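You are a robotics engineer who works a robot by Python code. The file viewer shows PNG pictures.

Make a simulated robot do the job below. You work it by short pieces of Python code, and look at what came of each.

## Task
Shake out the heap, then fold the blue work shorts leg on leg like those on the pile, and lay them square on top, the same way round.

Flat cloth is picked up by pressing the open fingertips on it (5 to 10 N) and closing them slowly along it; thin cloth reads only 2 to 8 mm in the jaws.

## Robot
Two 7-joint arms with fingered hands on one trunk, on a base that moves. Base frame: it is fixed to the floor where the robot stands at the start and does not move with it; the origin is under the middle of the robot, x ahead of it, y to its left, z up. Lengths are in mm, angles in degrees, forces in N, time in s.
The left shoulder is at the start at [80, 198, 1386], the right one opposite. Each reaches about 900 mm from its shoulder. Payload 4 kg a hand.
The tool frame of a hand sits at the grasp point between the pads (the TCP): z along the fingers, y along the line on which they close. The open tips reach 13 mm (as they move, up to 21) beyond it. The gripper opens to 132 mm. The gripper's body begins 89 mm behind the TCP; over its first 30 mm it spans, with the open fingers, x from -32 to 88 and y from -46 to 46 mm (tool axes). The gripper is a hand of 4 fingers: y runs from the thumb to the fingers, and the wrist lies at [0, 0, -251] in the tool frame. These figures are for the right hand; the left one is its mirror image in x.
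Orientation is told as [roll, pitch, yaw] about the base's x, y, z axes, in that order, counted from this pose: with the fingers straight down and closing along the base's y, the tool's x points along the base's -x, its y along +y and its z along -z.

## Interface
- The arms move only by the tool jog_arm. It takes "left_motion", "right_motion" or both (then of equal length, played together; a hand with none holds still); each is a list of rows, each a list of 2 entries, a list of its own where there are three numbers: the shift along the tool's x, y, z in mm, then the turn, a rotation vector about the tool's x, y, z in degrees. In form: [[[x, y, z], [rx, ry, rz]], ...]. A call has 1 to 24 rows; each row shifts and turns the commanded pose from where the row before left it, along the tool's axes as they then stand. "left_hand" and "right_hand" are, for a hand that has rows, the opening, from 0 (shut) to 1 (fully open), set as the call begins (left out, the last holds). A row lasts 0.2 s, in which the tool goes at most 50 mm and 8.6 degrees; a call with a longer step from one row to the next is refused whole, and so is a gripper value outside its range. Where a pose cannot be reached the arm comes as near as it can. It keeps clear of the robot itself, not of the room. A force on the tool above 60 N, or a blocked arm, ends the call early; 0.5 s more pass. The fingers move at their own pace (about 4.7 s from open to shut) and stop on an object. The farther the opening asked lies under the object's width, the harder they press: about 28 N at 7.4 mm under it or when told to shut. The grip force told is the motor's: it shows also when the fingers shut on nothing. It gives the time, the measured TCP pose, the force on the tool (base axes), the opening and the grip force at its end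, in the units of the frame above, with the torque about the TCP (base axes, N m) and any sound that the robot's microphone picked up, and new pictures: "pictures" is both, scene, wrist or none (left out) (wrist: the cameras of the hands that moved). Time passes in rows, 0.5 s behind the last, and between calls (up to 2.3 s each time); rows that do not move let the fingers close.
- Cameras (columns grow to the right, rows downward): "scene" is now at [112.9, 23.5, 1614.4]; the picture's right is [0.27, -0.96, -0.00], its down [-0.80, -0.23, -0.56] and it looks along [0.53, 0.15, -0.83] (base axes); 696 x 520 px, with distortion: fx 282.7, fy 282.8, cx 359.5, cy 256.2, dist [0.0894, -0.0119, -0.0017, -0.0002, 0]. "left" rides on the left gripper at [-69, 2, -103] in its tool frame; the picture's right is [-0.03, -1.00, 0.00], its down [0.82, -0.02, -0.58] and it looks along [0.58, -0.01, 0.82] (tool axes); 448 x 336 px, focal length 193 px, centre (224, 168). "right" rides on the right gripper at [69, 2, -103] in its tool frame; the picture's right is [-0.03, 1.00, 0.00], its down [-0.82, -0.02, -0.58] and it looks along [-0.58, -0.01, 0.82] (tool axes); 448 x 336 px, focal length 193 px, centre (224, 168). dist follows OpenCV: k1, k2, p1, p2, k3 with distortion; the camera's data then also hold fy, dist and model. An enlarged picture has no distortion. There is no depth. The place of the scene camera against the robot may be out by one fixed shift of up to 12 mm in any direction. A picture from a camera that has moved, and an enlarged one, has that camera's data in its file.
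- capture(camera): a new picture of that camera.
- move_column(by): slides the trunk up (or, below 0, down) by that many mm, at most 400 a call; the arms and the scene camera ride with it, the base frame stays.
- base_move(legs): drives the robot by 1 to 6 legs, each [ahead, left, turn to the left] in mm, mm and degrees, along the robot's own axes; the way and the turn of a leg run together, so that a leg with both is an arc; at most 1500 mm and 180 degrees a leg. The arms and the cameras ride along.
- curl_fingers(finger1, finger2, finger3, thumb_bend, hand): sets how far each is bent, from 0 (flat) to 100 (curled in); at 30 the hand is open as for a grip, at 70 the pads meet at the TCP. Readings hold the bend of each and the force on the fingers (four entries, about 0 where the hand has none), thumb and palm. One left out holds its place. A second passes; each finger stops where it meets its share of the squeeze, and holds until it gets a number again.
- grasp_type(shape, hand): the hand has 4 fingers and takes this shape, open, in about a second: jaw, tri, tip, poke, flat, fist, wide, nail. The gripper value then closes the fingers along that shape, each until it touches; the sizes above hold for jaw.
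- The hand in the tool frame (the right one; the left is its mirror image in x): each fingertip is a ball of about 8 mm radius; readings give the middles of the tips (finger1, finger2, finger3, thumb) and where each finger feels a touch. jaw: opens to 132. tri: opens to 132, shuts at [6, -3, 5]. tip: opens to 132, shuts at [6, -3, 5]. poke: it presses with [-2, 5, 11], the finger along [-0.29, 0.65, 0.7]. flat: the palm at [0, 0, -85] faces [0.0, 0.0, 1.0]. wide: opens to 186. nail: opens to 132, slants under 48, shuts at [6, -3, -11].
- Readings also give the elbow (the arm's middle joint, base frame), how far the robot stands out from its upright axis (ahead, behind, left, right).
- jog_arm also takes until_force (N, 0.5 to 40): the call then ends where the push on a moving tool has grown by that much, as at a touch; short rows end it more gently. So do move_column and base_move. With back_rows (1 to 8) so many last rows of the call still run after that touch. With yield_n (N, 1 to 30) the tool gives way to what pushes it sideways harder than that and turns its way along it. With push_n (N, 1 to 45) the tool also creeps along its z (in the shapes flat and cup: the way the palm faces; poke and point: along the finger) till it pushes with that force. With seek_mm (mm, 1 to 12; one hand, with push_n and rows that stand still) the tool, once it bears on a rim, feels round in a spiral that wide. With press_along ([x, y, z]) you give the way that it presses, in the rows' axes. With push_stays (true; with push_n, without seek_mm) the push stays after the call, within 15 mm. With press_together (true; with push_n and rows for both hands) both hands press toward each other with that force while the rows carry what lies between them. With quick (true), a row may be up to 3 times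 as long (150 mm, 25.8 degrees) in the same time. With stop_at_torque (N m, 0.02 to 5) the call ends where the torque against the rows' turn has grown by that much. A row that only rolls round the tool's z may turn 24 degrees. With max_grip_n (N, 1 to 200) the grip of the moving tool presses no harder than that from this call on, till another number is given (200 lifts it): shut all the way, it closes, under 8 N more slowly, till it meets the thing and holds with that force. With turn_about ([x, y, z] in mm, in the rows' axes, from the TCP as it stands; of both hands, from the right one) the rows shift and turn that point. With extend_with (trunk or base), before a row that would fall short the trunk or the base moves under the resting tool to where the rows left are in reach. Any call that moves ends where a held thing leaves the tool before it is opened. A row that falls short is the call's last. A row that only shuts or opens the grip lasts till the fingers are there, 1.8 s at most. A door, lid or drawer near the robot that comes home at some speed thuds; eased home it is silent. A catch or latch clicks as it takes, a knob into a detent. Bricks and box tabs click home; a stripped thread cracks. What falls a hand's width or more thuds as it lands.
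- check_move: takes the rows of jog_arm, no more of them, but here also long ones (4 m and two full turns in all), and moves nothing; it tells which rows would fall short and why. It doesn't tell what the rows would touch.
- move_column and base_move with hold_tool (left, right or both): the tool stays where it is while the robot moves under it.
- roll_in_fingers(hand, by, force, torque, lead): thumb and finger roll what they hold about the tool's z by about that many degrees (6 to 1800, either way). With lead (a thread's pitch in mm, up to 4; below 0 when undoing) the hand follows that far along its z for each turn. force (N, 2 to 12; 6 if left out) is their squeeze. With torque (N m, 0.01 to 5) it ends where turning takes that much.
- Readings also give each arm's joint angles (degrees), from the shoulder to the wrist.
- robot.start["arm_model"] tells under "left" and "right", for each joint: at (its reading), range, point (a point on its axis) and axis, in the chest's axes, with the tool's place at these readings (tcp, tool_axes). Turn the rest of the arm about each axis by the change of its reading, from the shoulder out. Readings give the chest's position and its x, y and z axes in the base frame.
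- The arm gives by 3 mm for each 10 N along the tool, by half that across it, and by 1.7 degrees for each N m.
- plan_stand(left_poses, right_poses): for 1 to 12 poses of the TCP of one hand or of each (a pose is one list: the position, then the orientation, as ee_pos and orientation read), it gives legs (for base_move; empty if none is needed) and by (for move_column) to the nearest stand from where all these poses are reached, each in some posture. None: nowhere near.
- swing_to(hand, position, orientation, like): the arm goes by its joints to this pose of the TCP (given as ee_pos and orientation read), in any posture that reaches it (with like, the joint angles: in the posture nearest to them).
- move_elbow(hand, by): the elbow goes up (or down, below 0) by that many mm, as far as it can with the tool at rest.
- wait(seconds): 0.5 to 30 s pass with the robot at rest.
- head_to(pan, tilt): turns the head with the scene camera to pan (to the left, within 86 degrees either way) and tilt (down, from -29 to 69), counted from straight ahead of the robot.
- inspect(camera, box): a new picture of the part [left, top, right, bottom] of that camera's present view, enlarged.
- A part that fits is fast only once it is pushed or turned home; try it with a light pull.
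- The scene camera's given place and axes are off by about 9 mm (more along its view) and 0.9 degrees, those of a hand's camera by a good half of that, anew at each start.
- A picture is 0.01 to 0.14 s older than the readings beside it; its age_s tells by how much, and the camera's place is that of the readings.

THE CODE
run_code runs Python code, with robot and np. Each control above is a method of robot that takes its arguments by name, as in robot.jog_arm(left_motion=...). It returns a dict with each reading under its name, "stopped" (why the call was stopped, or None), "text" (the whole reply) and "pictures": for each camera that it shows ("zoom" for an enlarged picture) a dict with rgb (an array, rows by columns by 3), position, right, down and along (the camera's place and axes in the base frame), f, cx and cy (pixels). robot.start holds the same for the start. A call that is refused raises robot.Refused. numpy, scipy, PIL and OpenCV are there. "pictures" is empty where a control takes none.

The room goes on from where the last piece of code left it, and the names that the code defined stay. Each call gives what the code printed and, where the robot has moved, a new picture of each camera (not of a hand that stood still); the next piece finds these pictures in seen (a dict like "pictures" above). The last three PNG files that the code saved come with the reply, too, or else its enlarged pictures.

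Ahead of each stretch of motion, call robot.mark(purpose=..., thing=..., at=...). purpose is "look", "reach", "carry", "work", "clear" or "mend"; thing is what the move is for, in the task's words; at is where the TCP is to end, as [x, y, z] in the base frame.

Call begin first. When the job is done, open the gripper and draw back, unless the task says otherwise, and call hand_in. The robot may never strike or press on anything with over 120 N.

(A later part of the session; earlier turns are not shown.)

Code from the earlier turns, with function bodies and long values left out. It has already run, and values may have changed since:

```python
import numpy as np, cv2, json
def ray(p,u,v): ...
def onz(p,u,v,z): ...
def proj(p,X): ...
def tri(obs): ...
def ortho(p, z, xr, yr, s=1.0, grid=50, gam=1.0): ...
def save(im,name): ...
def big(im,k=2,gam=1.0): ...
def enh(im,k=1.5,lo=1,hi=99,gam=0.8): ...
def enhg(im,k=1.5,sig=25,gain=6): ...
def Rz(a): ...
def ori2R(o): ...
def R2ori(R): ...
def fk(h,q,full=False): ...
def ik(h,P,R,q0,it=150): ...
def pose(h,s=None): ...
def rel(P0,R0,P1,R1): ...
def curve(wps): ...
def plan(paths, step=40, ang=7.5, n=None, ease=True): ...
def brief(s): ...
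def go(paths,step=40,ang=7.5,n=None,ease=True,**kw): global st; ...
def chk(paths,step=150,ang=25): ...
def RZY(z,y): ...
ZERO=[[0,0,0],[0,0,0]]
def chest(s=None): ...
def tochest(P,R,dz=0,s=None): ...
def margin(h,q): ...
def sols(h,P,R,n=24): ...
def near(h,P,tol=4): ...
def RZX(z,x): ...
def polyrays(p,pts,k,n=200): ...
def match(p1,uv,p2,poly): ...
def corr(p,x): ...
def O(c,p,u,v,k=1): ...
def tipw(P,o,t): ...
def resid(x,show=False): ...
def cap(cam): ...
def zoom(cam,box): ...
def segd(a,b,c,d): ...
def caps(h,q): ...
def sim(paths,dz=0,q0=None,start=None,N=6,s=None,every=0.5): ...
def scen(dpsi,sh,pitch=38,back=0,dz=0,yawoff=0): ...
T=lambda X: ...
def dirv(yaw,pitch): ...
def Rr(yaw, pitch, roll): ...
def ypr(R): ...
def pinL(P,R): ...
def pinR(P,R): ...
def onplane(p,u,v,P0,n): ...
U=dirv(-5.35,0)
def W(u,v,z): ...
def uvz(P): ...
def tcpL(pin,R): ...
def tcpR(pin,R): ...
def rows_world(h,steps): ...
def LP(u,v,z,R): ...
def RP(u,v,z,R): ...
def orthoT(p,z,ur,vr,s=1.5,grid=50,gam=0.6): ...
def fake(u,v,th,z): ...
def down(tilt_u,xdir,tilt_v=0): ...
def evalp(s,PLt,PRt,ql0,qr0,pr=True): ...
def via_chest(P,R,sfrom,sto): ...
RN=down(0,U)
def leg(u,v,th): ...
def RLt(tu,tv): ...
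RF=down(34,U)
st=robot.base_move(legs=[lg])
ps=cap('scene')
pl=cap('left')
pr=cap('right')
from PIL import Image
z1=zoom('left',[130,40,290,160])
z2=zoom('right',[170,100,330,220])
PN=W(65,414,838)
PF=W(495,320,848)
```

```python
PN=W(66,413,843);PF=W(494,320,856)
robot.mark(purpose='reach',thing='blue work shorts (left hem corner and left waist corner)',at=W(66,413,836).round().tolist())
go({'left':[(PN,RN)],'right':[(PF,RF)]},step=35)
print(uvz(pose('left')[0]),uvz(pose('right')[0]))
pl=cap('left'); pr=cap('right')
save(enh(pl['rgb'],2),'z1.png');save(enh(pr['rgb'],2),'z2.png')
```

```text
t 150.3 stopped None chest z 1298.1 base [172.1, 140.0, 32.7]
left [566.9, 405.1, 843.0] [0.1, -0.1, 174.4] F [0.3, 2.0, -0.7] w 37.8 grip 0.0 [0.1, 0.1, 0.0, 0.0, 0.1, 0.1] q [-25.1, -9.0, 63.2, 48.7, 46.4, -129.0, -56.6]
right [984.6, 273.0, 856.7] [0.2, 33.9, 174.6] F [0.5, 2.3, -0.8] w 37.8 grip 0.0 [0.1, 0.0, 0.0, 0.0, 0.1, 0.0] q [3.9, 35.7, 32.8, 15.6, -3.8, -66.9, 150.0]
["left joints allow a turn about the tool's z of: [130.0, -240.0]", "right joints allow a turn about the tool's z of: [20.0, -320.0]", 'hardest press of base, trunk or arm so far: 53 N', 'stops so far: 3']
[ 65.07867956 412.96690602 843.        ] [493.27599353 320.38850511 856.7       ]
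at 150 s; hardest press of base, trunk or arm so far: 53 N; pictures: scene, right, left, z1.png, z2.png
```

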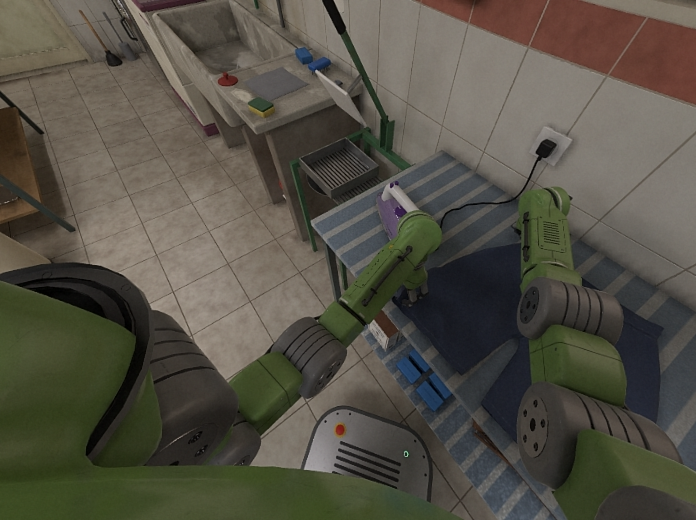

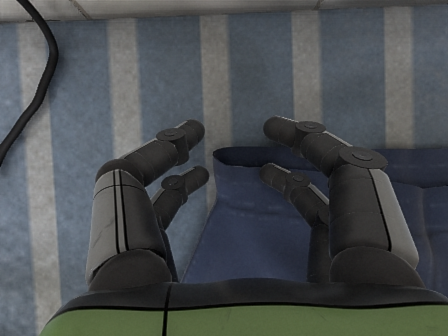

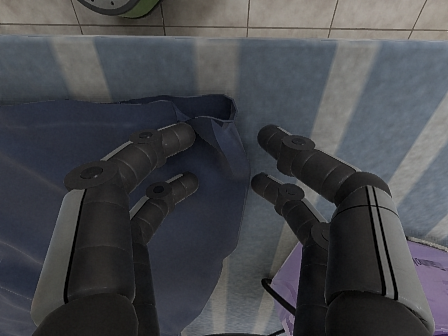

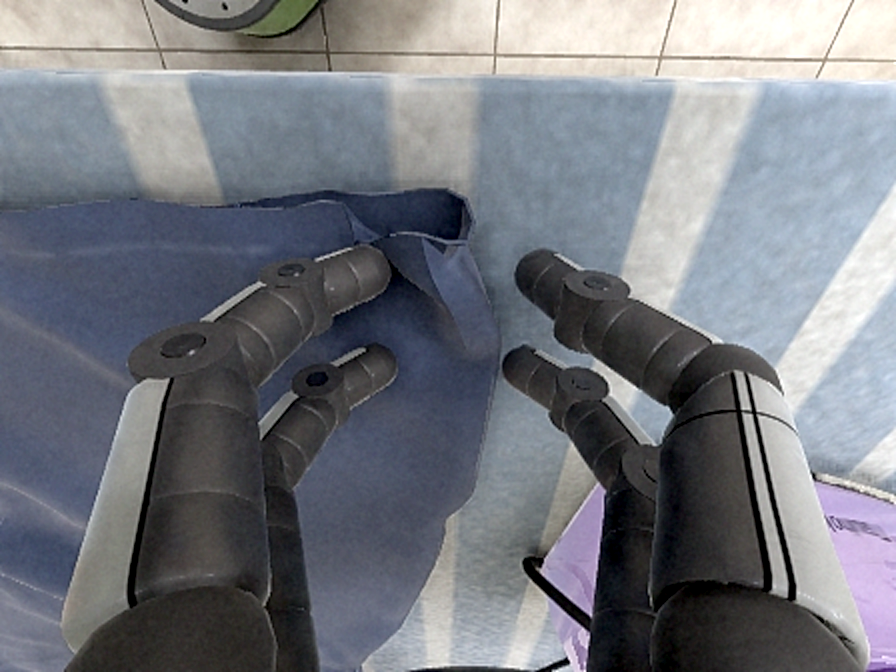

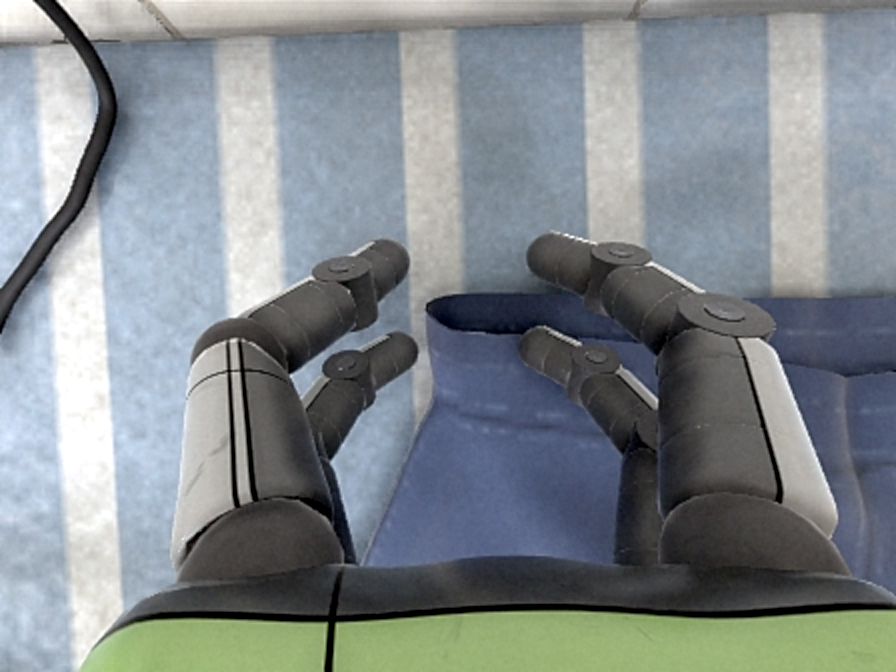

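```python
for z in(826,832,838):
    print(z,[uvz(onz(pr,x/2,y/2,z)).round().tolist() for x,y in[(430,305),(470,332),(520,334),(520,295),(432,400),(520,410)]])
for h in('left','right'):
    P,R=pose(h);print(h,[uvz(P+R@np.array(t)).round().tolist() for t in st[h+'_fingertips']])
```

```text
826 [[499.0, 334.0, 826.0], [487.0, 317.0, 826.0], [485.0, 296.0, 826.0], [502.0, 296.0, 826.0], [458.0, 334.0, 826.0], [453.0, 297.0, 826.0]]
832 [[498.0, 334.0, 832.0], [487.0, 318.0, 832.0], [486.0, 297.0, 832.0], [501.0, 297.0, 832.0], [460.0, 334.0, 832.0], [454.0, 298.0, 832.0]]
838 [[498.0, 333.0, 838.0], [487.0, 318.0, 838.0], [486.0, 298.0, 838.0], [501.0, 298.0, 838.0], [461.0, 334.0, 838.0], [456.0, 299.0, 838.0]]
left [[47.0, 386.0, 839.0], [83.0, 387.0, 838.0], [82.0, 439.0, 838.0], [46.0, 440.0, 838.0]]
right [[510.0, 293.0, 863.0], [481.0, 293.0, 843.0], [481.0, 348.0, 842.0], [511.0, 347.0, 863.0]]
at 150 s; hardest press of base, trunk or arm so far: 53 N; pictures: none, as the robot has not moved
```

```python
rows=plan({'left':[(W(66,413,839),RN)],'right':[(W(486,320,851),RF)]},40,7.5,1,False)
for k in rows: rows[k]=rows[k]+[ZERO]*0
st=robot.jog_arm(**rows)
st=robot.jog_arm(left_motion=[ZERO]*3,right_motion=[ZERO]*3,push_n=6);brief(st)
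print(uvz(pose('left')[0]),uvz(pose('right')[0]))
```

```text
t 152.2 stopped None chest z 1298.2 base [172.1, 139.9, 32.7]
left [568.3, 404.8, 835.3] [0.1, 0.1, 174.9] F [1.4, -1.2, 6.6] w 38.4 grip 0.1 [0.0, 0.0, 0.1, 0.1, 0.0, 0.0] q [-25.0, -8.2, 61.5, 48.5, 45.2, -127.0, -57.4]
right [980.9, 272.4, 846.8] [-0.2, 34.2, 174.8] F [-3.1, 0.5, 2.8] w 37.2 grip 0.0 [0.0, 0.0, 0.1, 0.0, 0.0, 0.0] q [3.9, 34.9, 32.1, 16.0, -4.3, -65.1, 149.5]
["left joints allow a turn about the tool's z of: [120.0, -240.0]", "right joints allow a turn about the tool's z of: [20.0, -320.0]", 'hardest press of base, trunk or arm so far: 53 N', 'stops so far: 3']
[ 66.5005526  412.79874819 835.3       ] [489.64805549 319.44613279 846.8       ]
at 152 s; hardest press of base, trunk or arm so far: 53 N; pictures: scene, right, left
```

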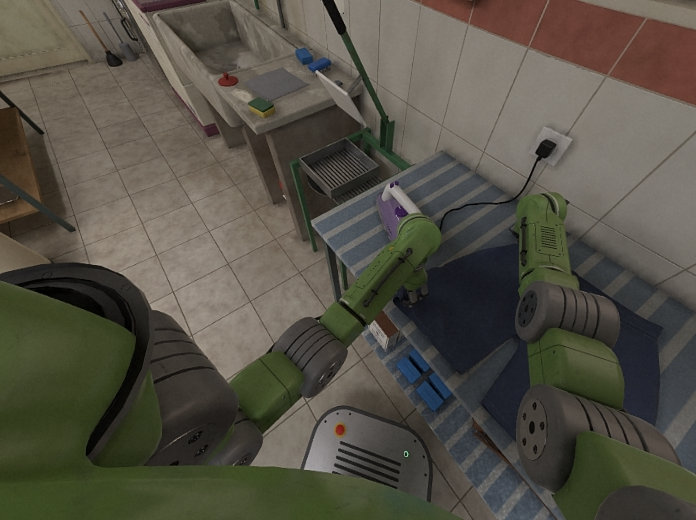

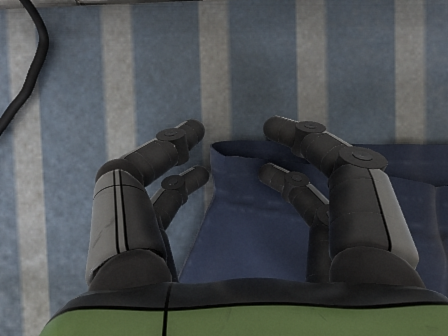

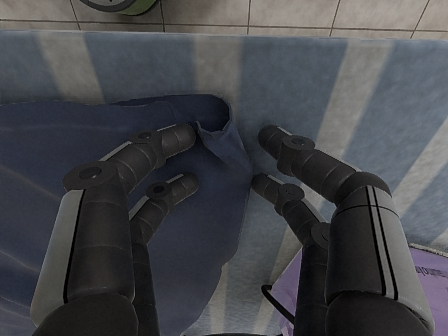

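```python
st=robot.jog_arm(left_motion=[ZERO]*6,right_motion=[ZERO]*6,left_hand=0,right_hand=0,push_n=6);brief(st)
for h in('left','right'):
    t=np.array(st[h+'_fingertips']);print(h,t.tolist(),np.linalg.norm(t[0]-t[3]).round(1),np.linalg.norm(t[1]-t[2]).round(1),uvz(pose(h)[0]).round(1))
pl=cap('left'); pr=cap('right')
save(enh(pl['rgb'],2),'z1.png');save(enh(pr['rgb'],2),'z2.png')
```

```text
t 158.3 stopped None chest z 1298.2 base [172.1, 140.0, 32.7]
left [568.7, 405.5, 834.8] [-0.1, 0.4, 174.9] F [2.5, -0.2, 5.9] w 0.0 grip 28.0 [0.0, 0.1, 0.1, 0.0, 0.0, 0.1] q [-25.0, -8.3, 61.3, 48.7, 44.8, -126.5, -57.7]
right [983.6, 272.5, 845.3] [-0.2, 34.2, 174.8] F [-4.7, -0.7, 4.4] w 0.0 grip 28.2 [0.0, 0.0, 0.0, 0.1, 0.1, 0.0] q [4.1, 36.5, 30.4, 15.5, -4.7, -64.2, 149.4]
["left joints allow a turn about the tool's z of: [120.0, -240.0]", "right joints allow a turn about the tool's z of: [20.0, -320.0]", 'hardest press of base, trunk or arm so far: 53 N', 'stops so far: 3']
left [[-18.0, 18.8, 3.0], [18.3, 2.9, 5.1], [17.7, -11.3, 4.8], [-17.4, 3.0, 2.8]] 15.8 14.2 [ 66.8 413.5 834.8]
right [[17.0, 6.1, 7.6], [-17.8, 14.6, 3.4], [-18.0, -1.7, 4.2], [17.7, -1.7, 4.7]] 8.4 16.3 [492.3 319.8 845.3]
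at 158 s; hardest press of base, trunk or arm so far: 53 N; pictures: scene, right, left, z1.png, z2.png
```

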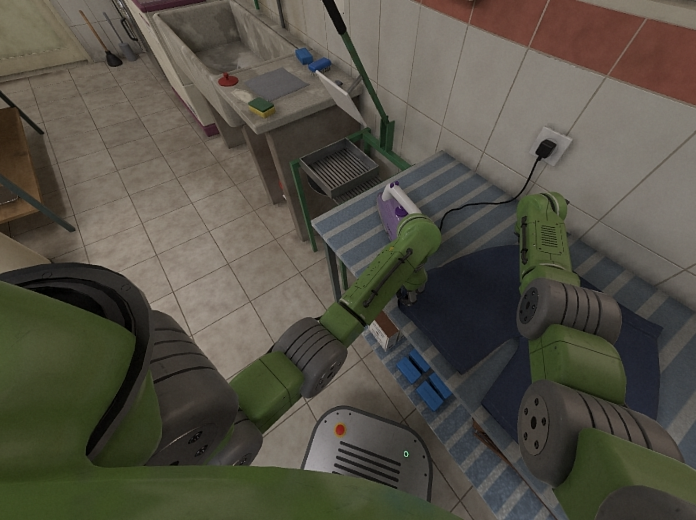

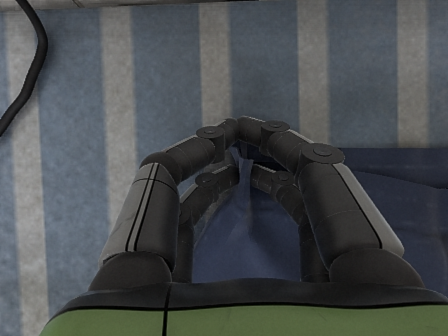

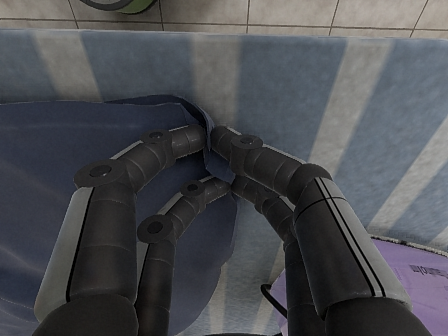

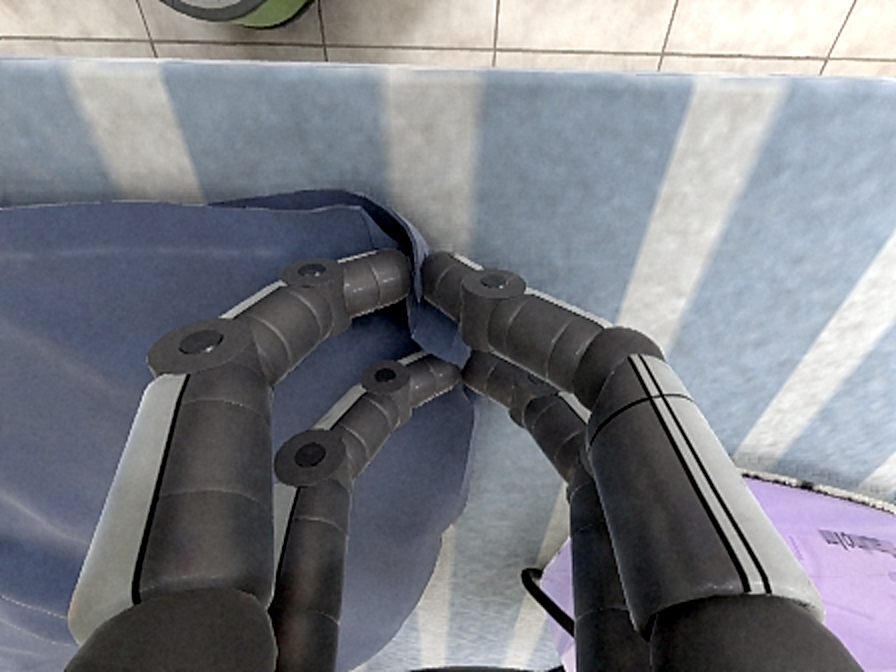

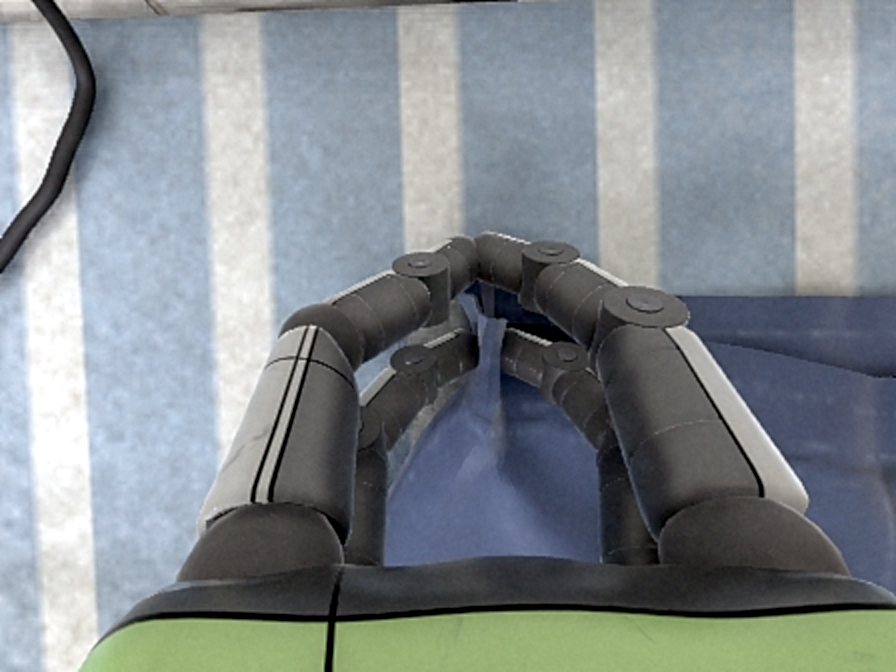

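```python
ql0=np.array([-35,-20,80,51,70,-140,-30.]);qr0=np.array([14,11,55,28,5,-75,139.])
for (v,th) in [(-100,38),(-168,38),(-220,38),(-280,38),(-200,45),(-250,50),(-300,50),(-350,57)]:
    s=fake(-303,v,th,1298)
    print('stand',v,th)
    for tv in(-20,-35):
        evalp(s,(W(75,-135,848),down(0,U,tv)),(W(498,0,852),down(40,U,12)),ql0,qr0)
```

```text
stand -100 38
L [-58, -1, 57, 45, 56, -114, -31] 0 [162, 66, -233] R [18, 6, 53, 33, 11, -59, 132] 0 [249, -253, -225] gap -38 iron 437 low 984
L [-51, -5, 55, 47, 68, -108, -41] 0 [167, 91, -246] R [18, 6, 53, 33, 11, -59, 132] 0 [249, -253, -225] gap 12 iron 404 low 984
stand -168 38
L [-49, -7, 60, 48, 60, -119, -35] 0 [168, 93, -238] R [11, 15, 46, 28, 4, -57, 141] 0 [282, -237, -213] gap -5 iron 437 low 984
L [-42, -8, 58, 47, 73, -115, -45] 0 [175, 112, -246] R [11, 15, 46, 28, 4, -57, 141] 0 [282, -237, -213] gap 40 iron 404 low 984
stand -220 38
L [-43, -9, 61, 49, 63, -123, -39] 0 [175, 109, -239] R [6, 24, 38, 23, -1, -55, 148] 0 [313, -222, -197] gap 17 iron 437 low 984
L [-35, -8, 59, 46, 76, -120, -47] 0 [184, 124, -245] R [6, 24, 38, 23, -1, -55, 148] 0 [313, -222, -197] gap 61 iron 404 low 984
stand -280 38
L [-35, -9, 62, 49, 66, -127, -44] 0 [185, 124, -238] R [1, 41, 23, 16, -8, -51, 156] 0 [355, -202, -168] gap 38 iron 437 low 984
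L [-27, -7, 59, 43, 80, -126, -51] 0 [199, 135, -240] R [1, 41, 23, 16, -8, -51, 156] 0 [355, -202, -168] gap 85 iron 404 low 984
stand -200 45
L [-51, -1, 57, 45, 61, -121, -40] 0 [177, 77, -232] R [16, 13, 48, 29, 3, -58, 143] 0 [271, -255, -216] gap 0 iron 437 low 984
L [-44, -1, 55, 42, 75, -118, -48] 0 [189, 92, -239] R [16, 13, 48, 29, 3, -58, 143] 0 [271, -255, -216] gap 44 iron 404 low 984
stand -250 50
L [-49, 3, 55, 42, 63, -123, -45] 0 [191, 70, -227] R [18, 16, 45, 27, 0, -58, 148] 0 [281, -263, -210] gap 15 iron 437 low 984
L [-42, 5, 52, 37, 77, -121, -53] 0 [209, 81, -229] R [18, 16, 45, 27, 0, -58, 148] 0 [281, -263, -210] gap 57 iron 404 low 984
stand -300 50
L [-43, 4, 54, 41, 65, -126, -49] 0 [206, 80, -226] R [13, 27, 36, 22, -5, -56, 154] 0 [316, -255, -192] gap 34 iron 437 low 984
L [-36, 8, 50, 35, 78, -125, -56] 0 [228, 89, -224] R [13, 27, 36, 22, -5, -56, 154] 0 [316, -255, -192] gap 76 iron 404 low 984
stand -350 57
L [-43, 15, 46, 36, 64, -126, -57] 0 [230, 56, -212] R [18, 32, 32, 20, -7, -55, 158] 0 [322, -277, -184] gap 43 iron 437 low 984
L [-37, 22, 40, 28, 78, -126, -63] 0 [260, 61, -204] R [18, 32, 32, 20, -7, -55, 158] 0 [322, -277, -184] gap 86 iron 404 low 984
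at 158 s; hardest press of base, trunk or arm so far: 53 N; pictures: none, as the robot has not moved
```

```python
AN=(W(72,200,1052),down(8,U,-18));AF=(W(494,135,975),down(40,U,25))
q=sim({'left':[(W(68,330,935),down(3,U,-8)),AN],'right':[(W(493,250,915),down(36,U,10)),AF]},every=0.5)
ql,qr=q['left'],q['right']
for v in np.linspace(112,-215,8):
    print(round(v),end=' ');ql,qr=evalp(fake(-303,v,38,1298),AN,AF,ql,qr)
s2=fake(-303,-215,38,1298)
EN=(W(72,-135,850),down(0,U,-30));EF=(W(498,0,853),down(40,U,12))
q2=sim({'left':[(W(72,20,975),down(4,U,-25)),EN],'right':[(W(496,60,925),down(40,U,18)),EF]},q0={'left':ql,'right':qr},start={'left':AN,'right':AF},s={**st,**s2},every=0.5)
```

```text
0.00  l [-25, -8, 61, 49, 45, -126, -58] el[199, 141, -238] r [4, 37, 30, 15, -5, -64, 149] el[348, -217, -167] gap 122 fore-fore low 885
0.50  l [-27, -12, 71, 48, 54, -135, -49] el[192, 139, -219] r [8, 23, 47, 21, 4, -69, 144] el[311, -231, -179] gap 136 fore-fore low 920
1.00  l [-31, -16, 83, 45, 64, -141, -39] el[185, 134, -194] r [13, 12, 59, 27, 13, -72, 139] el[278, -246, -186] gap 134 wr-fore low 952
1.50  l [-36, -18, 93, 41, 71, -144, -28] el[176, 127, -167] r [22, 3, 67, 33, 25, -74, 132] el[244, -263, -191] gap 122 wr-fore low 979
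2.00  l [-43, -14, 95, 44, 81, -151, -12] el[174, 107, -153] r [32, -3, 73, 36, 39, -78, 125] el[216, -283, -192] gap 101 fing-up2 low 1003
112 L [-44, -14, 95, 44, 81, -151, -11] 0 [173, 107, -154] R [33, -4, 73, 37, 40, -78, 125] 0 [212, -283, -193] gap 99 iron 268 low 1043
65 L [-37, -15, 95, 45, 88, -157, -12] 0 [181, 120, -156] R [27, -2, 72, 36, 35, -76, 130] 0 [225, -272, -191] gap 124 iron 268 low 1045
19 L [-30, -14, 95, 44, 93, -162, -13] 0 [191, 131, -153] R [21, 1, 70, 34, 30, -73, 135] 0 [242, -261, -187] gap 146 iron 268 low 1049
-28 L [-24, -12, 95, 40, 96, -164, -17] 2 [203, 142, -149] R [16, 6, 67, 31, 25, -71, 139] 0 [261, -250, -181] gap 166 iron 268 low 1055
-75 L [-18, -8, 95, 35, 97, -164, -23] 3 [217, 153, -140] R [11, 12, 63, 27, 21, -69, 144] 0 [282, -238, -172] gap 182 iron 267 low 1064
-122 L [-12, -3, 95, 27, 97, -164, -30] 0 [234, 164, -126] R [7, 20, 57, 23, 16, -66, 148] 0 [306, -225, -161] gap 194 iron 268 low 1066
-168 L [-7, 4, 91, 22, 96, -164, -35] 0 [255, 176, -116] R [3, 29, 49, 19, 12, -63, 152] 0 [333, -210, -145] gap 204 iron 268 low 1066
-215 L [-2, 13, 84, 19, 96, -164, -40] 0 [279, 189, -108] R [-1, 41, 37, 14, 7, -59, 156] 0 [362, -193, -122] gap 212 iron 268 low 1070
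0.00  l [-2, 13, 84, 19, 96, -164, -40] el[279, 189, -108] r [-1, 41, 37, 14, 7, -59, 156] el[362, -193, -122] gap 212 wr-fore low 1002
0.50  l [-11, -2, 90, 26, 94, -159, -36] el[240, 166, -138] r [1, 34, 43, 16, 6, -60, 154] el[344, -203, -143] gap 158 wr-fore low 981
1.00  l [-20, -11, 86, 37, 89, -150, -35] el[211, 149, -174] r [3, 28, 46, 18, 4, -60, 151] el[329, -211, -160] gap 109 wr-fore low 955
1.50  l [-29, -13, 75, 45, 81, -137, -38] el[189, 135, -211] r [5, 24, 45, 19, 2, -58, 149] el[318, -218, -177] gap 73 wr-fore low 923
1.83  l [-35, -12, 66, 47, 75, -126, -42] el[180, 126, -232] BODY r [6, 23, 43, 20, 0, -56, 148] el[313, -222, -187] gap 55 wr-fore low 898
2.00  l [-38, -10, 61, 47, 72, -121, -44] el[177, 120, -242] BODY r [6, 23, 42, 20, -1, -54, 147] el[311, -224, -192] gap 49 wr-fore low 884
at 158 s; hardest press of base, trunk or arm so far: 53 N; pictures: none, as the robot has not moved
```

```python
AN=(W(74,197,1052),down(24,U,-5));AF=(W(494,135,975),down(40,U,25))
q=sim({'left':[(W(69,330,935),down(10,U,-4)),AN],'right':[(W(493,250,915),down(36,U,10)),AF]},every=0.5)
ql,qr=q['left'],q['right']
for v in np.linspace(112,-225,8):
    print(round(v),end=' ');ql,qr=evalp(fake(-303,v,38,1298),AN,AF,ql,qr)
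s2=fake(-303,-225,38,1298)
EN=(W(72,-135,850),down(0,U,-30));EF=(W(498,0,853),down(40,U,12))
q2=sim({'left':[(W(72,20,975),down(10,U,-22)),EN],'right':[(W(496,60,925),down(40,U,18)),EF]},q0={'left':ql,'right':qr},start={'left':AN,'right':AF},s={**st,**s2},every=0.5)
print([ (j['range']) for j in robot.start['arm_model']['left']['joints']] if 'joints' in robot.start['arm_model']['left'] else robot.start['arm_model']['left'])
```

```text
0.00  l [-25, -8, 61, 49, 45, -126, -58] el[199, 141, -238] r [4, 37, 30, 15, -5, -64, 149] el[348, -217, -167] gap 122 fore-fore low 885
0.33  l [-27, -13, 68, 52, 49, -129, -54] el[185, 144, -232] BODY r [7, 27, 42, 19, 1, -67, 146] el[323, -226, -176] gap 131 fore-fore low 909
0.50  l [-28, -16, 71, 54, 50, -131, -51] el[178, 145, -228] BODY r [8, 23, 47, 21, 4, -69, 144] el[311, -231, -179] gap 136 fore-fore low 920
1.00  l [-33, -22, 80, 58, 55, -134, -43] el[161, 144, -214] r [13, 12, 59, 27, 13, -72, 139] el[278, -246, -186] gap 132 wr-fore low 952
1.50  l [-42, -27, 87, 64, 53, -134, -34] el[143, 140, -203] r [22, 3, 67, 33, 25, -74, 132] el[244, -263, -191] gap 111 wr-fore low 979
2.00  l [-54, -27, 92, 65, 48, -135, -24] el[133, 122, -187] r [32, -3, 73, 36, 39, -78, 125] el[216, -283, -192] gap 78 wr-up2 low 1003
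112 L [-55, -27, 92, 65, 48, -135, -23] 0 [131, 123, -187] R [33, -4, 73, 37, 40, -78, 125] 0 [212, -283, -193] gap 76 iron 271 low 1043
64 L [-47, -30, 93, 68, 52, -136, -29] 0 [135, 137, -190] R [27, -2, 72, 36, 35, -76, 130] 0 [226, -272, -191] gap 106 iron 271 low 1045
16 L [-39, -31, 93, 69, 56, -137, -34] 0 [140, 148, -191] R [21, 2, 70, 34, 30, -73, 135] 0 [243, -261, -186] gap 132 iron 271 low 1045
-32 L [-31, -30, 93, 69, 60, -138, -40] 0 [149, 156, -190] R [16, 7, 67, 31, 25, -71, 140] 0 [263, -249, -180] gap 154 iron 271 low 1046
-81 L [-23, -28, 92, 66, 64, -139, -46] 0 [161, 163, -188] R [11, 13, 62, 27, 20, -69, 144] 0 [285, -237, -171] gap 172 iron 271 low 1048
-129 L [-15, -23, 91, 62, 68, -140, -51] 0 [178, 170, -185] R [6, 21, 56, 23, 16, -66, 149] 0 [310, -223, -158] gap 187 iron 271 low 1051
-177 L [-8, -17, 88, 57, 71, -140, -56] 0 [199, 179, -180] R [2, 31, 47, 18, 11, -62, 153] 0 [338, -207, -141] gap 199 iron 271 low 1056
-225 L [-3, -10, 85, 52, 73, -140, -61] 0 [222, 191, -173] R [-2, 44, 34, 13, 6, -57, 157] 0 [368, -189, -117] gap 210 iron 271 low 1063
0.00  l [-3, -10, 85, 52, 73, -140, -61] el[222, 191, -173] r [-2, 44, 34, 13, 6, -57, 157] el[368, -189, -117] gap 210 wr-fore low 1003
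0.50  l [-11, -16, 91, 47, 77, -143, -50] el[201, 173, -172] r [0, 36, 41, 15, 5, -59, 155] el[350, -199, -138] gap 160 wr-fore low 981
1.00  l [-19, -18, 89, 42, 79, -140, -43] el[190, 158, -179] r [2, 31, 43, 17, 3, -59, 153] el[335, -207, -156] gap 114 wr-fore low 955
1.50  l [-29, -18, 81, 43, 75, -131, -44] el[179, 143, -204] r [4, 27, 43, 18, 1, -57, 150] el[324, -215, -173] gap 78 wr-fore low 923
2.00  l [-37, -12, 68, 40, 70, -118, -48] el[179, 123, -228] BODY r [6, 25, 40, 19, -2, -54, 148] el[317, -221, -188] gap 53 wr-fore low 884
{'at': [-5.42, -59.86, 94.75, 82.24, 109.03, 160.49, -155.6], 'range': [[-107.0, 107.0], [-66.0, 124.0], [-26.0, 95.0], [2.0, 147.0], [-164.0, 164.0], [-164.0, 164.0], [-172.0, 172.0]], 'point': [[78.6, 197.2, 100.3], [78.7, 197.2, 0.3], [-65.8, 211.0, -84.2], [59.4, 199.1, -201.2], [162.2, 189.4, -188.7], [345.9, 171.9, -93.9], [346.0, 171.9, -163.9]], 'axis': [[-0.0009, -0.0002, 1.0], [-0.0945, -0.9955, -0.0003], [-0.0945, -0.9955, -0.0003], [-0.0945, -0.9955, -0.0003], [-0.8856, 0.0842, -0.4568], [-0.7886, 0.3583, 0.4998], [-0.0002, 0.0007, 1.0]], 'slides': [False, False, False, False, False, False, False], 'tcp': [346.0, 171.7, -345.3], 'tool_axes': [[-1.0, 0.0002, -0.0002], [0.0002, 1.0, -0.0007], [0.0002, -0.0007, -1.0]]}
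at 158 s; hardest press of base, trunk or arm so far: 53 N; pictures: none, as the robot has not moved
```

```python
AN=(W(76,200,1048),down(11,U,-8));AF=(W(494,137,975),down(40,U,25))
pathA={'left':[(W(70,330,935),down(4,U,-5)),AN],'right':[(W(493,250,915),down(36,U,10)),AF]}
q=sim(pathA,every=0.5)
ql,qr=q['left'],q['right']
for v in np.linspace(112,-220,6):
    print(round(v),end=' ');ql,qr=evalp(fake(-303,v,38,1298),AN,AF,ql,qr)
chk(pathA)
```

```text
0.00  l [-25, -8, 61, 49, 45, -126, -58] el[199, 141, -238] r [4, 37, 30, 15, -5, -64, 149] el[348, -217, -167] gap 122 fore-fore low 885
0.50  l [-28, -13, 71, 49, 52, -134, -49] el[189, 139, -221] r [8, 23, 47, 21, 4, -69, 144] el[311, -231, -179] gap 131 fore-fore low 920
1.00  l [-33, -16, 82, 47, 60, -140, -39] el[181, 132, -197] r [13, 12, 59, 27, 13, -72, 139] el[278, -246, -186] gap 128 wr-fore low 952
1.50  l [-40, -19, 92, 46, 63, -143, -28] el[168, 122, -174] r [22, 3, 67, 33, 25, -74, 132] el[245, -263, -191] gap 110 wr-fore low 979
2.00  l [-50, -14, 95, 45, 67, -149, -13] el[163, 98, -154] r [32, -3, 73, 36, 39, -78, 125] el[216, -283, -192] gap 87 wr-fore low 1003
112 L [-50, -15, 95, 46, 67, -150, -13] 0 [161, 98, -155] R [32, -4, 73, 37, 39, -78, 125] 0 [212, -282, -193] gap 86 iron 266 low 1043
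46 L [-41, -17, 94, 49, 75, -155, -16] 0 [173, 117, -161] R [24, -1, 71, 35, 33, -75, 132] 0 [232, -267, -189] gap 119 iron 266 low 1047
-21 L [-31, -16, 94, 48, 79, -158, -22] 0 [187, 133, -159] R [17, 6, 67, 31, 26, -71, 139] 0 [258, -252, -181] gap 147 iron 266 low 1055
-87 L [-21, -12, 93, 45, 83, -160, -28] 0 [207, 147, -156] R [10, 15, 61, 26, 19, -68, 145] 0 [289, -235, -169] gap 169 iron 266 low 1067
-154 L [-13, -4, 88, 41, 86, -162, -35] 0 [233, 162, -150] R [4, 27, 51, 20, 13, -64, 151] 0 [325, -214, -149] gap 186 iron 266 low 1066
-220 L [-5, 6, 80, 38, 87, -163, -41] 0 [265, 180, -144] R [-1, 44, 35, 13, 6, -58, 157] 0 [366, -190, -118] gap 198 iron 266 low 1066
every row is in reach
left fingertips at the last pose, as now bent (base frame): [[539.0, 173.0, 1041.0], [576.0, 187.0, 1043.0], [577.0, 200.0, 1041.0], [541.0, 189.0, 1038.0]]
right fingertips at the last pose, as now bent (base frame): [[986.0, 81.0, 974.0], [955.0, 84.0, 952.0], [957.0, 99.0, 959.0], [985.0, 87.0, 978.0]]
at 158 s; hardest press of base, trunk or arm so far: 53 N; pictures: scene
```

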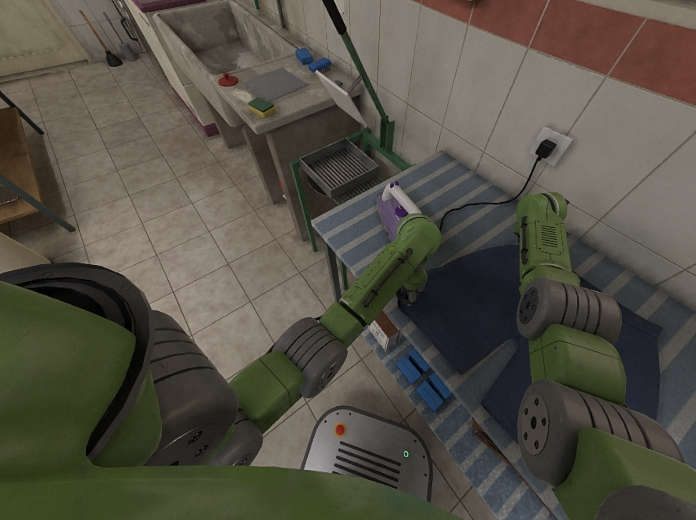

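```python
AN=(W(76,200,1048),down(14,U,-4))
pathA={'left':[(W(70,335,935),down(5,U,-3)),AN],'right':[(W(493,255,915),down(36,U,10)),AF]}
robot.mark(purpose='work',thing='blue work shorts (fold leg on leg)',at=AN[0].round().tolist())
go(pathA,step=22)
for h in('left','right'):
    t=np.array(st[h+'_fingertips']);print(h,t.tolist(),np.linalg.norm(t[0]-t[3]).round(1),np.linalg.norm(t[1]-t[2]).round(1),uvz(pose(h)[0]).round(1),st[h+'_elbow'])
ps=cap('scene');pl=cap('left'); pr=cap('right')
save(enh(ps['rgb'][130:480,330:696],3),'z0.png');save(enh(pl['rgb'],2),'z1.png');save(enh(pr['rgb'],2),'z2.png')
```

```text
t 161.9 stopped None chest z 1299.8 base [172.1, 140.0, 32.7]
left [557.8, 191.4, 1043.6] [4.4, 13.6, 175.7] F [1.9, 1.2, -1.0] w 0.0 grip 27.9 [0.0, 0.0, 0.0, 0.0, 0.0, 0.0] q [-52.5, -15.1, 89.3, 54.2, 63.5, -151.3, -11.6]
right [968.0, 90.2, 971.6] [-30.3, 33.2, 156.9] F [-1.1, 1.1, -1.7] w 0.0 grip 27.6 [0.0, 0.0, 0.0, 0.0, 0.0, 0.0] q [31.8, -3.5, 72.2, 37.5, 39.2, -77.5, 125.1]
["left joints allow a turn about the tool's z of: [170.0, -190.0]", "right joints allow a turn about the tool's z of: [50.0, -300.0]", 'hardest press of base, trunk or arm so far: 53 N', 'stops so far: 3']
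left [[-18.0, 18.8, 3.0], [18.3, 2.9, 5.1], [17.7, -11.3, 4.8], [-17.4, 3.0, 2.8]] 15.8 14.2 [  75.9  199.3 1043.6] [252.0, 304.0, 1127.0]
right [[17.0, 6.1, 7.6], [-17.8, 14.6, 3.4], [-17.9, -1.6, 5.0], [17.7, -1.7, 4.7]] 8.4 16.3 [493.8 136.8 971.6] [503.0, 17.0, 1105.0]
at 162 s; hardest press of base, trunk or arm so far: 53 N; pictures: scene, right, left, z0.png, z1.png, z2.png
```

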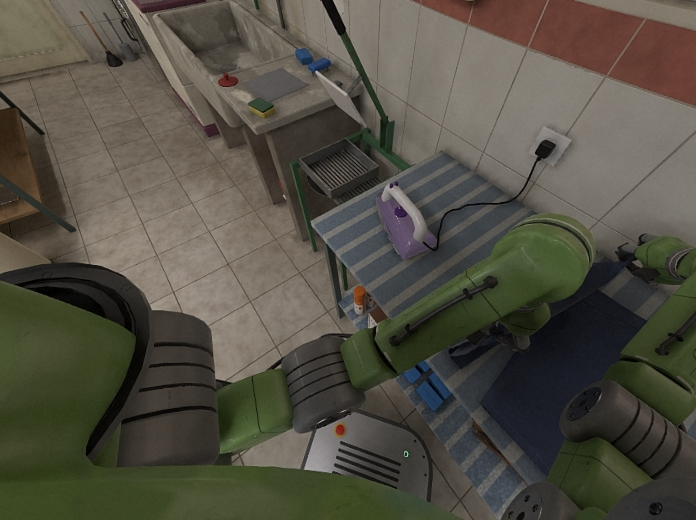

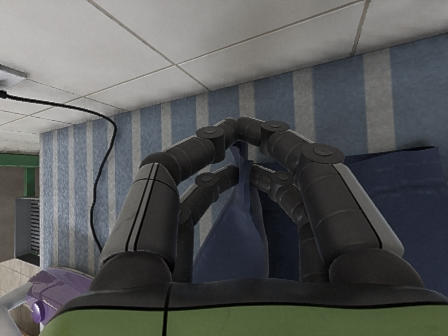

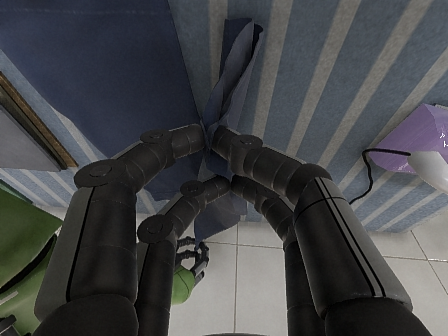

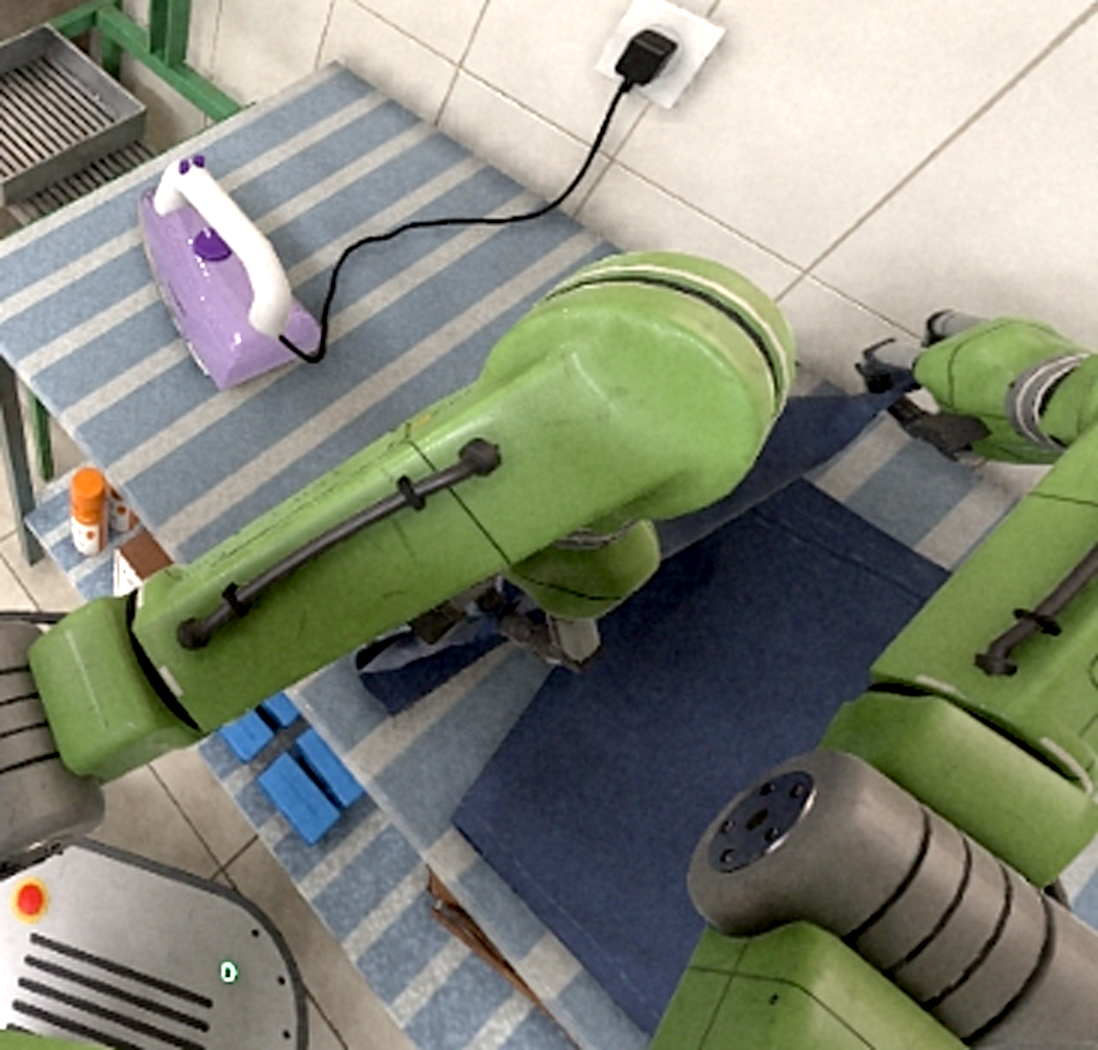

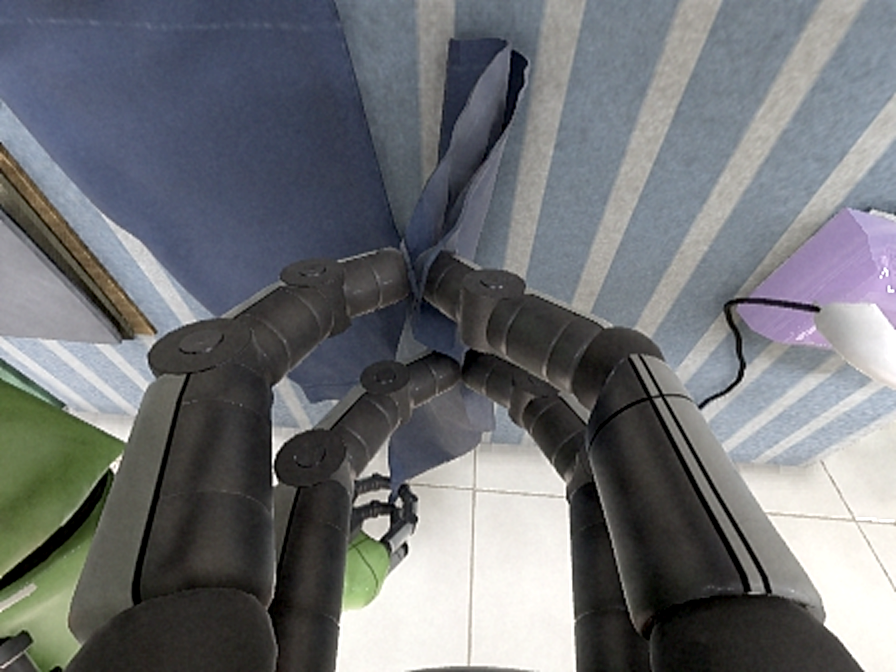

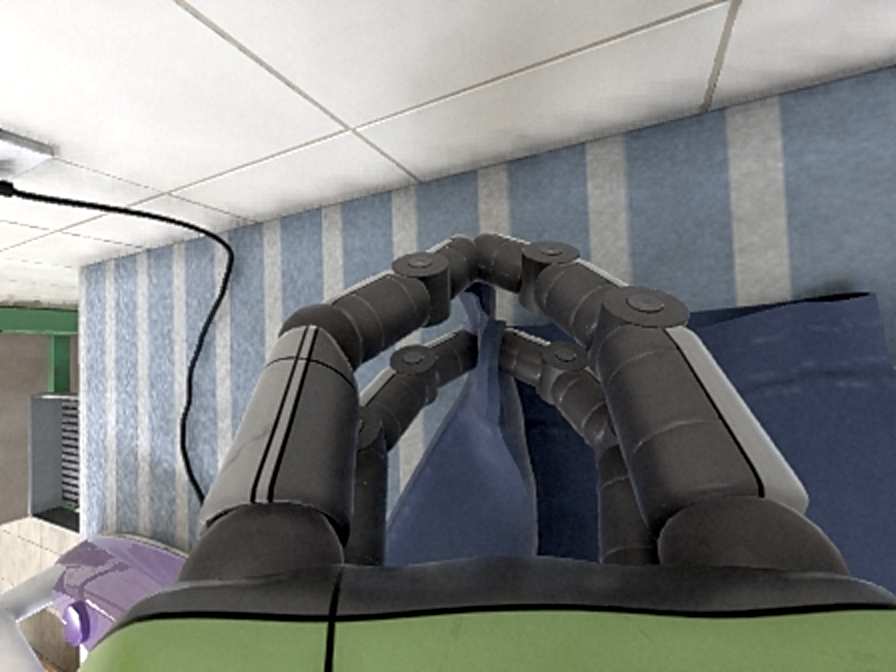

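```python
L=leg(-303,-215,38);print(L)
robot.mark(purpose='work',thing='blue work shorts (fold leg on leg)',at=pose('left')[0].round().tolist())
st=robot.base_move(legs=[L],hold_tool='both');brief(st)
for h in('left','right'):
    t=np.array(st[h+'_fingertips']);print(h,np.linalg.norm(t[0]-t[3]).round(1),np.linalg.norm(t[1]-t[2]).round(1),uvz(pose(h)[0]).round(1),st[h+'_elbow'])
x,y,hh=st['robot x, y, heading'];print(uvz(np.array([x,y,0])),hh+5.35)
ps=cap('scene');pl=cap('left'); pr=cap('right')
save(enh(ps['rgb'][100:450,250:616],3),'z0.png');save(enh(pl['rgb'],2),'z1.png');save(enh(pr['rgb'],2),'z2.png')
```

```text
[-201.3401247093723, -257.93246246070413, -0.05000000000000426]
t 169.4 stopped None chest z 1295.8 base [139.0, -187.6, 32.4]
left [556.9, 190.6, 1043.8] [4.1, 13.8, 175.6] F [0.9, 1.4, -2.1] w 0.0 grip 28.5 [0.0, 0.1, 0.0, 0.1, 0.0, 0.1] q [-6.7, 0.3, 80.3, 46.0, 79.1, -156.6, -47.1]
right [967.1, 89.4, 970.7] [-30.3, 33.2, 156.8] F [-2.3, -1.4, -0.6] w 0.0 grip 28.5 [0.0, 0.0, 0.1, 0.0, 0.1, 0.0] q [-1.4, 43.6, 35.1, 14.0, 6.3, -58.0, 156.5]
['hardest press of base, trunk or arm so far: 53 N', 'stops so far: 3']
left 15.8 14.2 [  75.1  198.5 1043.8] [255.0, 95.0, 1136.0]
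right 8.4 16.3 [493.  136.  970.7] [550.0, -153.0, 1177.0]
[-305.69422088 -217.04829721    0.        ] 37.75
at 170 s; hardest press of base, trunk or arm so far: 53 N; pictures: scene, z0.png, z1.png, z2.png
```

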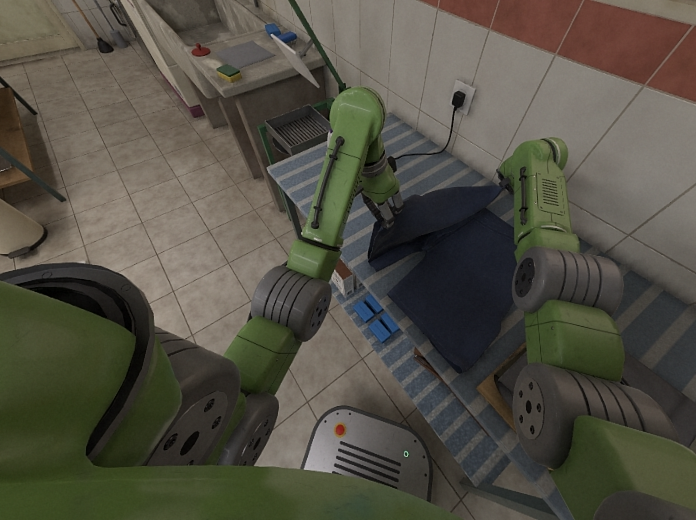

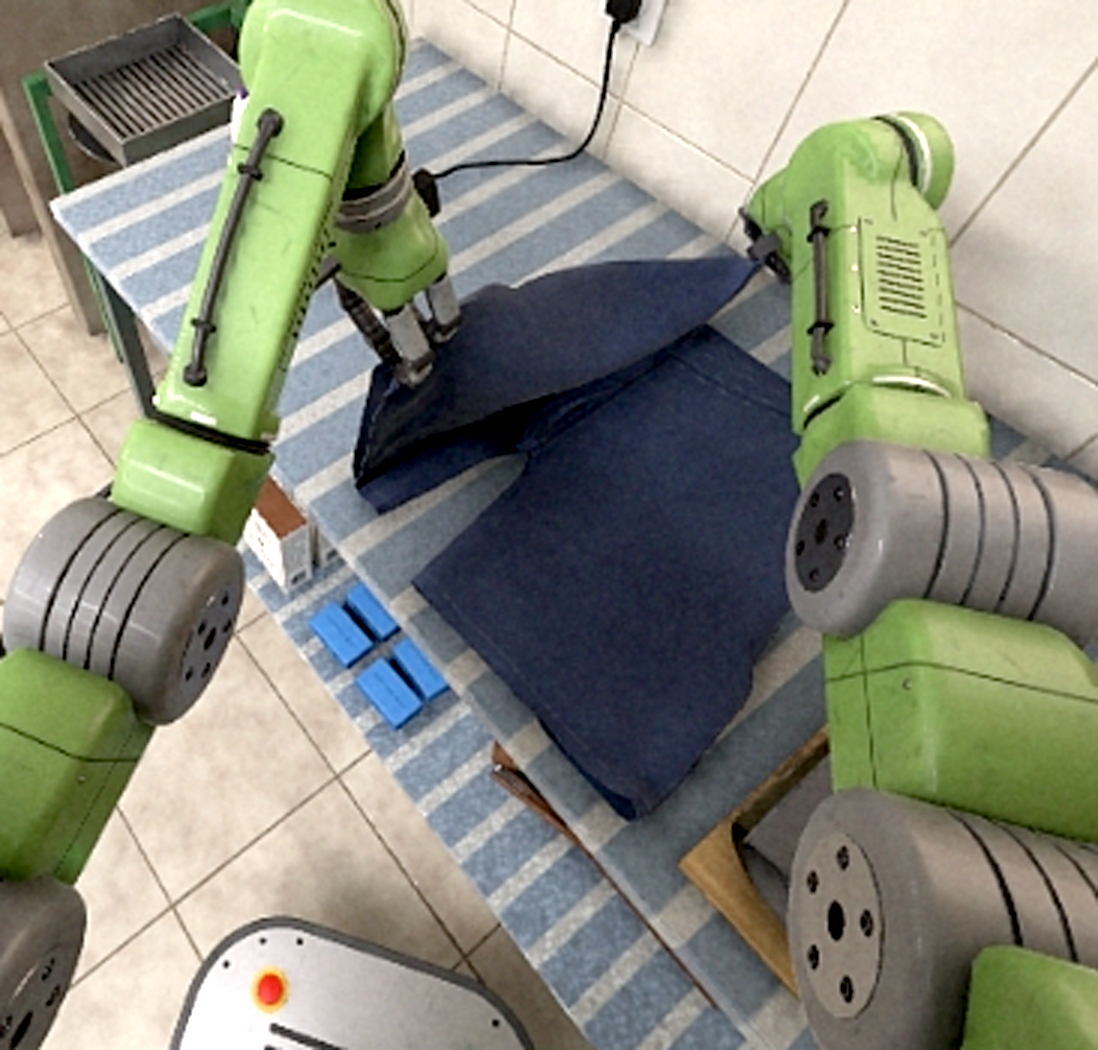

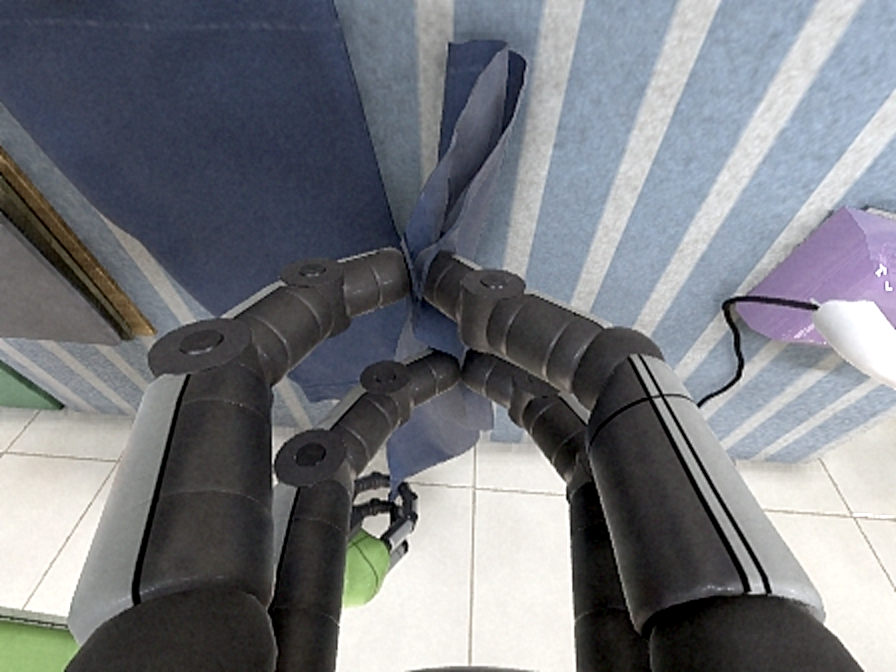

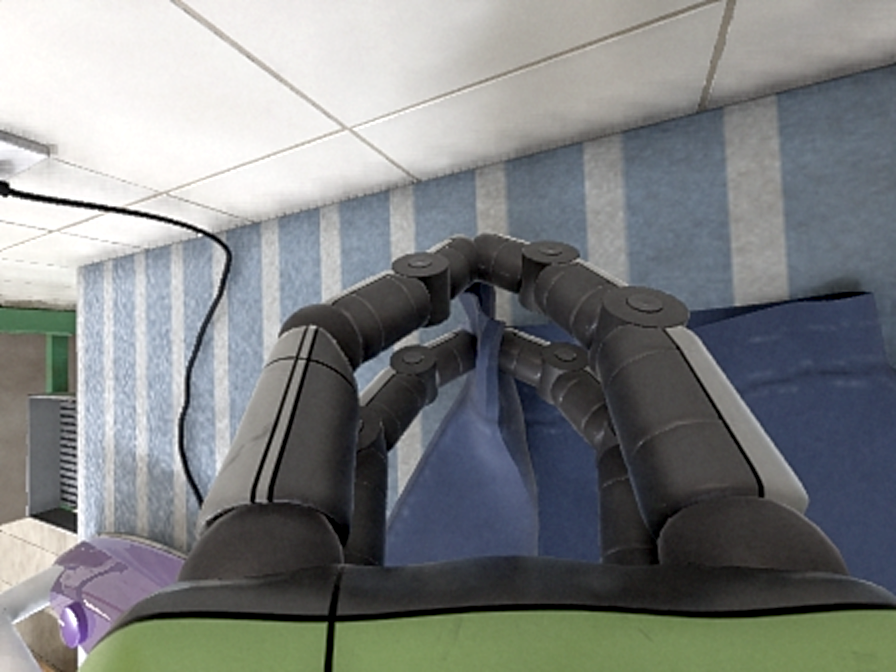

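```python
zs=zoom('scene',[340,170,540,390])
save(orthoT(zs,824,(-30,540),(-230,280),1.6),'o1.png')
save(orthoT(pr,824,(380,560),(-80,220),3),'o2.png')
for x,y in[(875,293),(790,303),(690,312),(545,328),(884,335),(890,370)]:
    print(x,y,uvz(onz(pr,x/2,y/2,826)).round())
for x,y in[(448,42),(500,42),(525,58),(335,0)]:
    print('L',x,y,uvz(onz(pl,x/2,y/2,826)).round())
```

```text
875 293 [503. -25. 826.]
790 303 [501.   8. 826.]
690 312 [499.  54. 826.]
545 328 [494. 139. 826.]
884 335 [482. -27. 826.]
890 370 [465. -29. 826.]
L 448 42 [ 45. 180. 826.]
L 500 42 [ 44. 213. 826.]
L 525 58 [ 52. 230. 826.]
L 335 0 [ 26. 112. 826.]
at 170 s; hardest press of base, trunk or arm so far: 53 N; pictures: o1.png, o2.png
```

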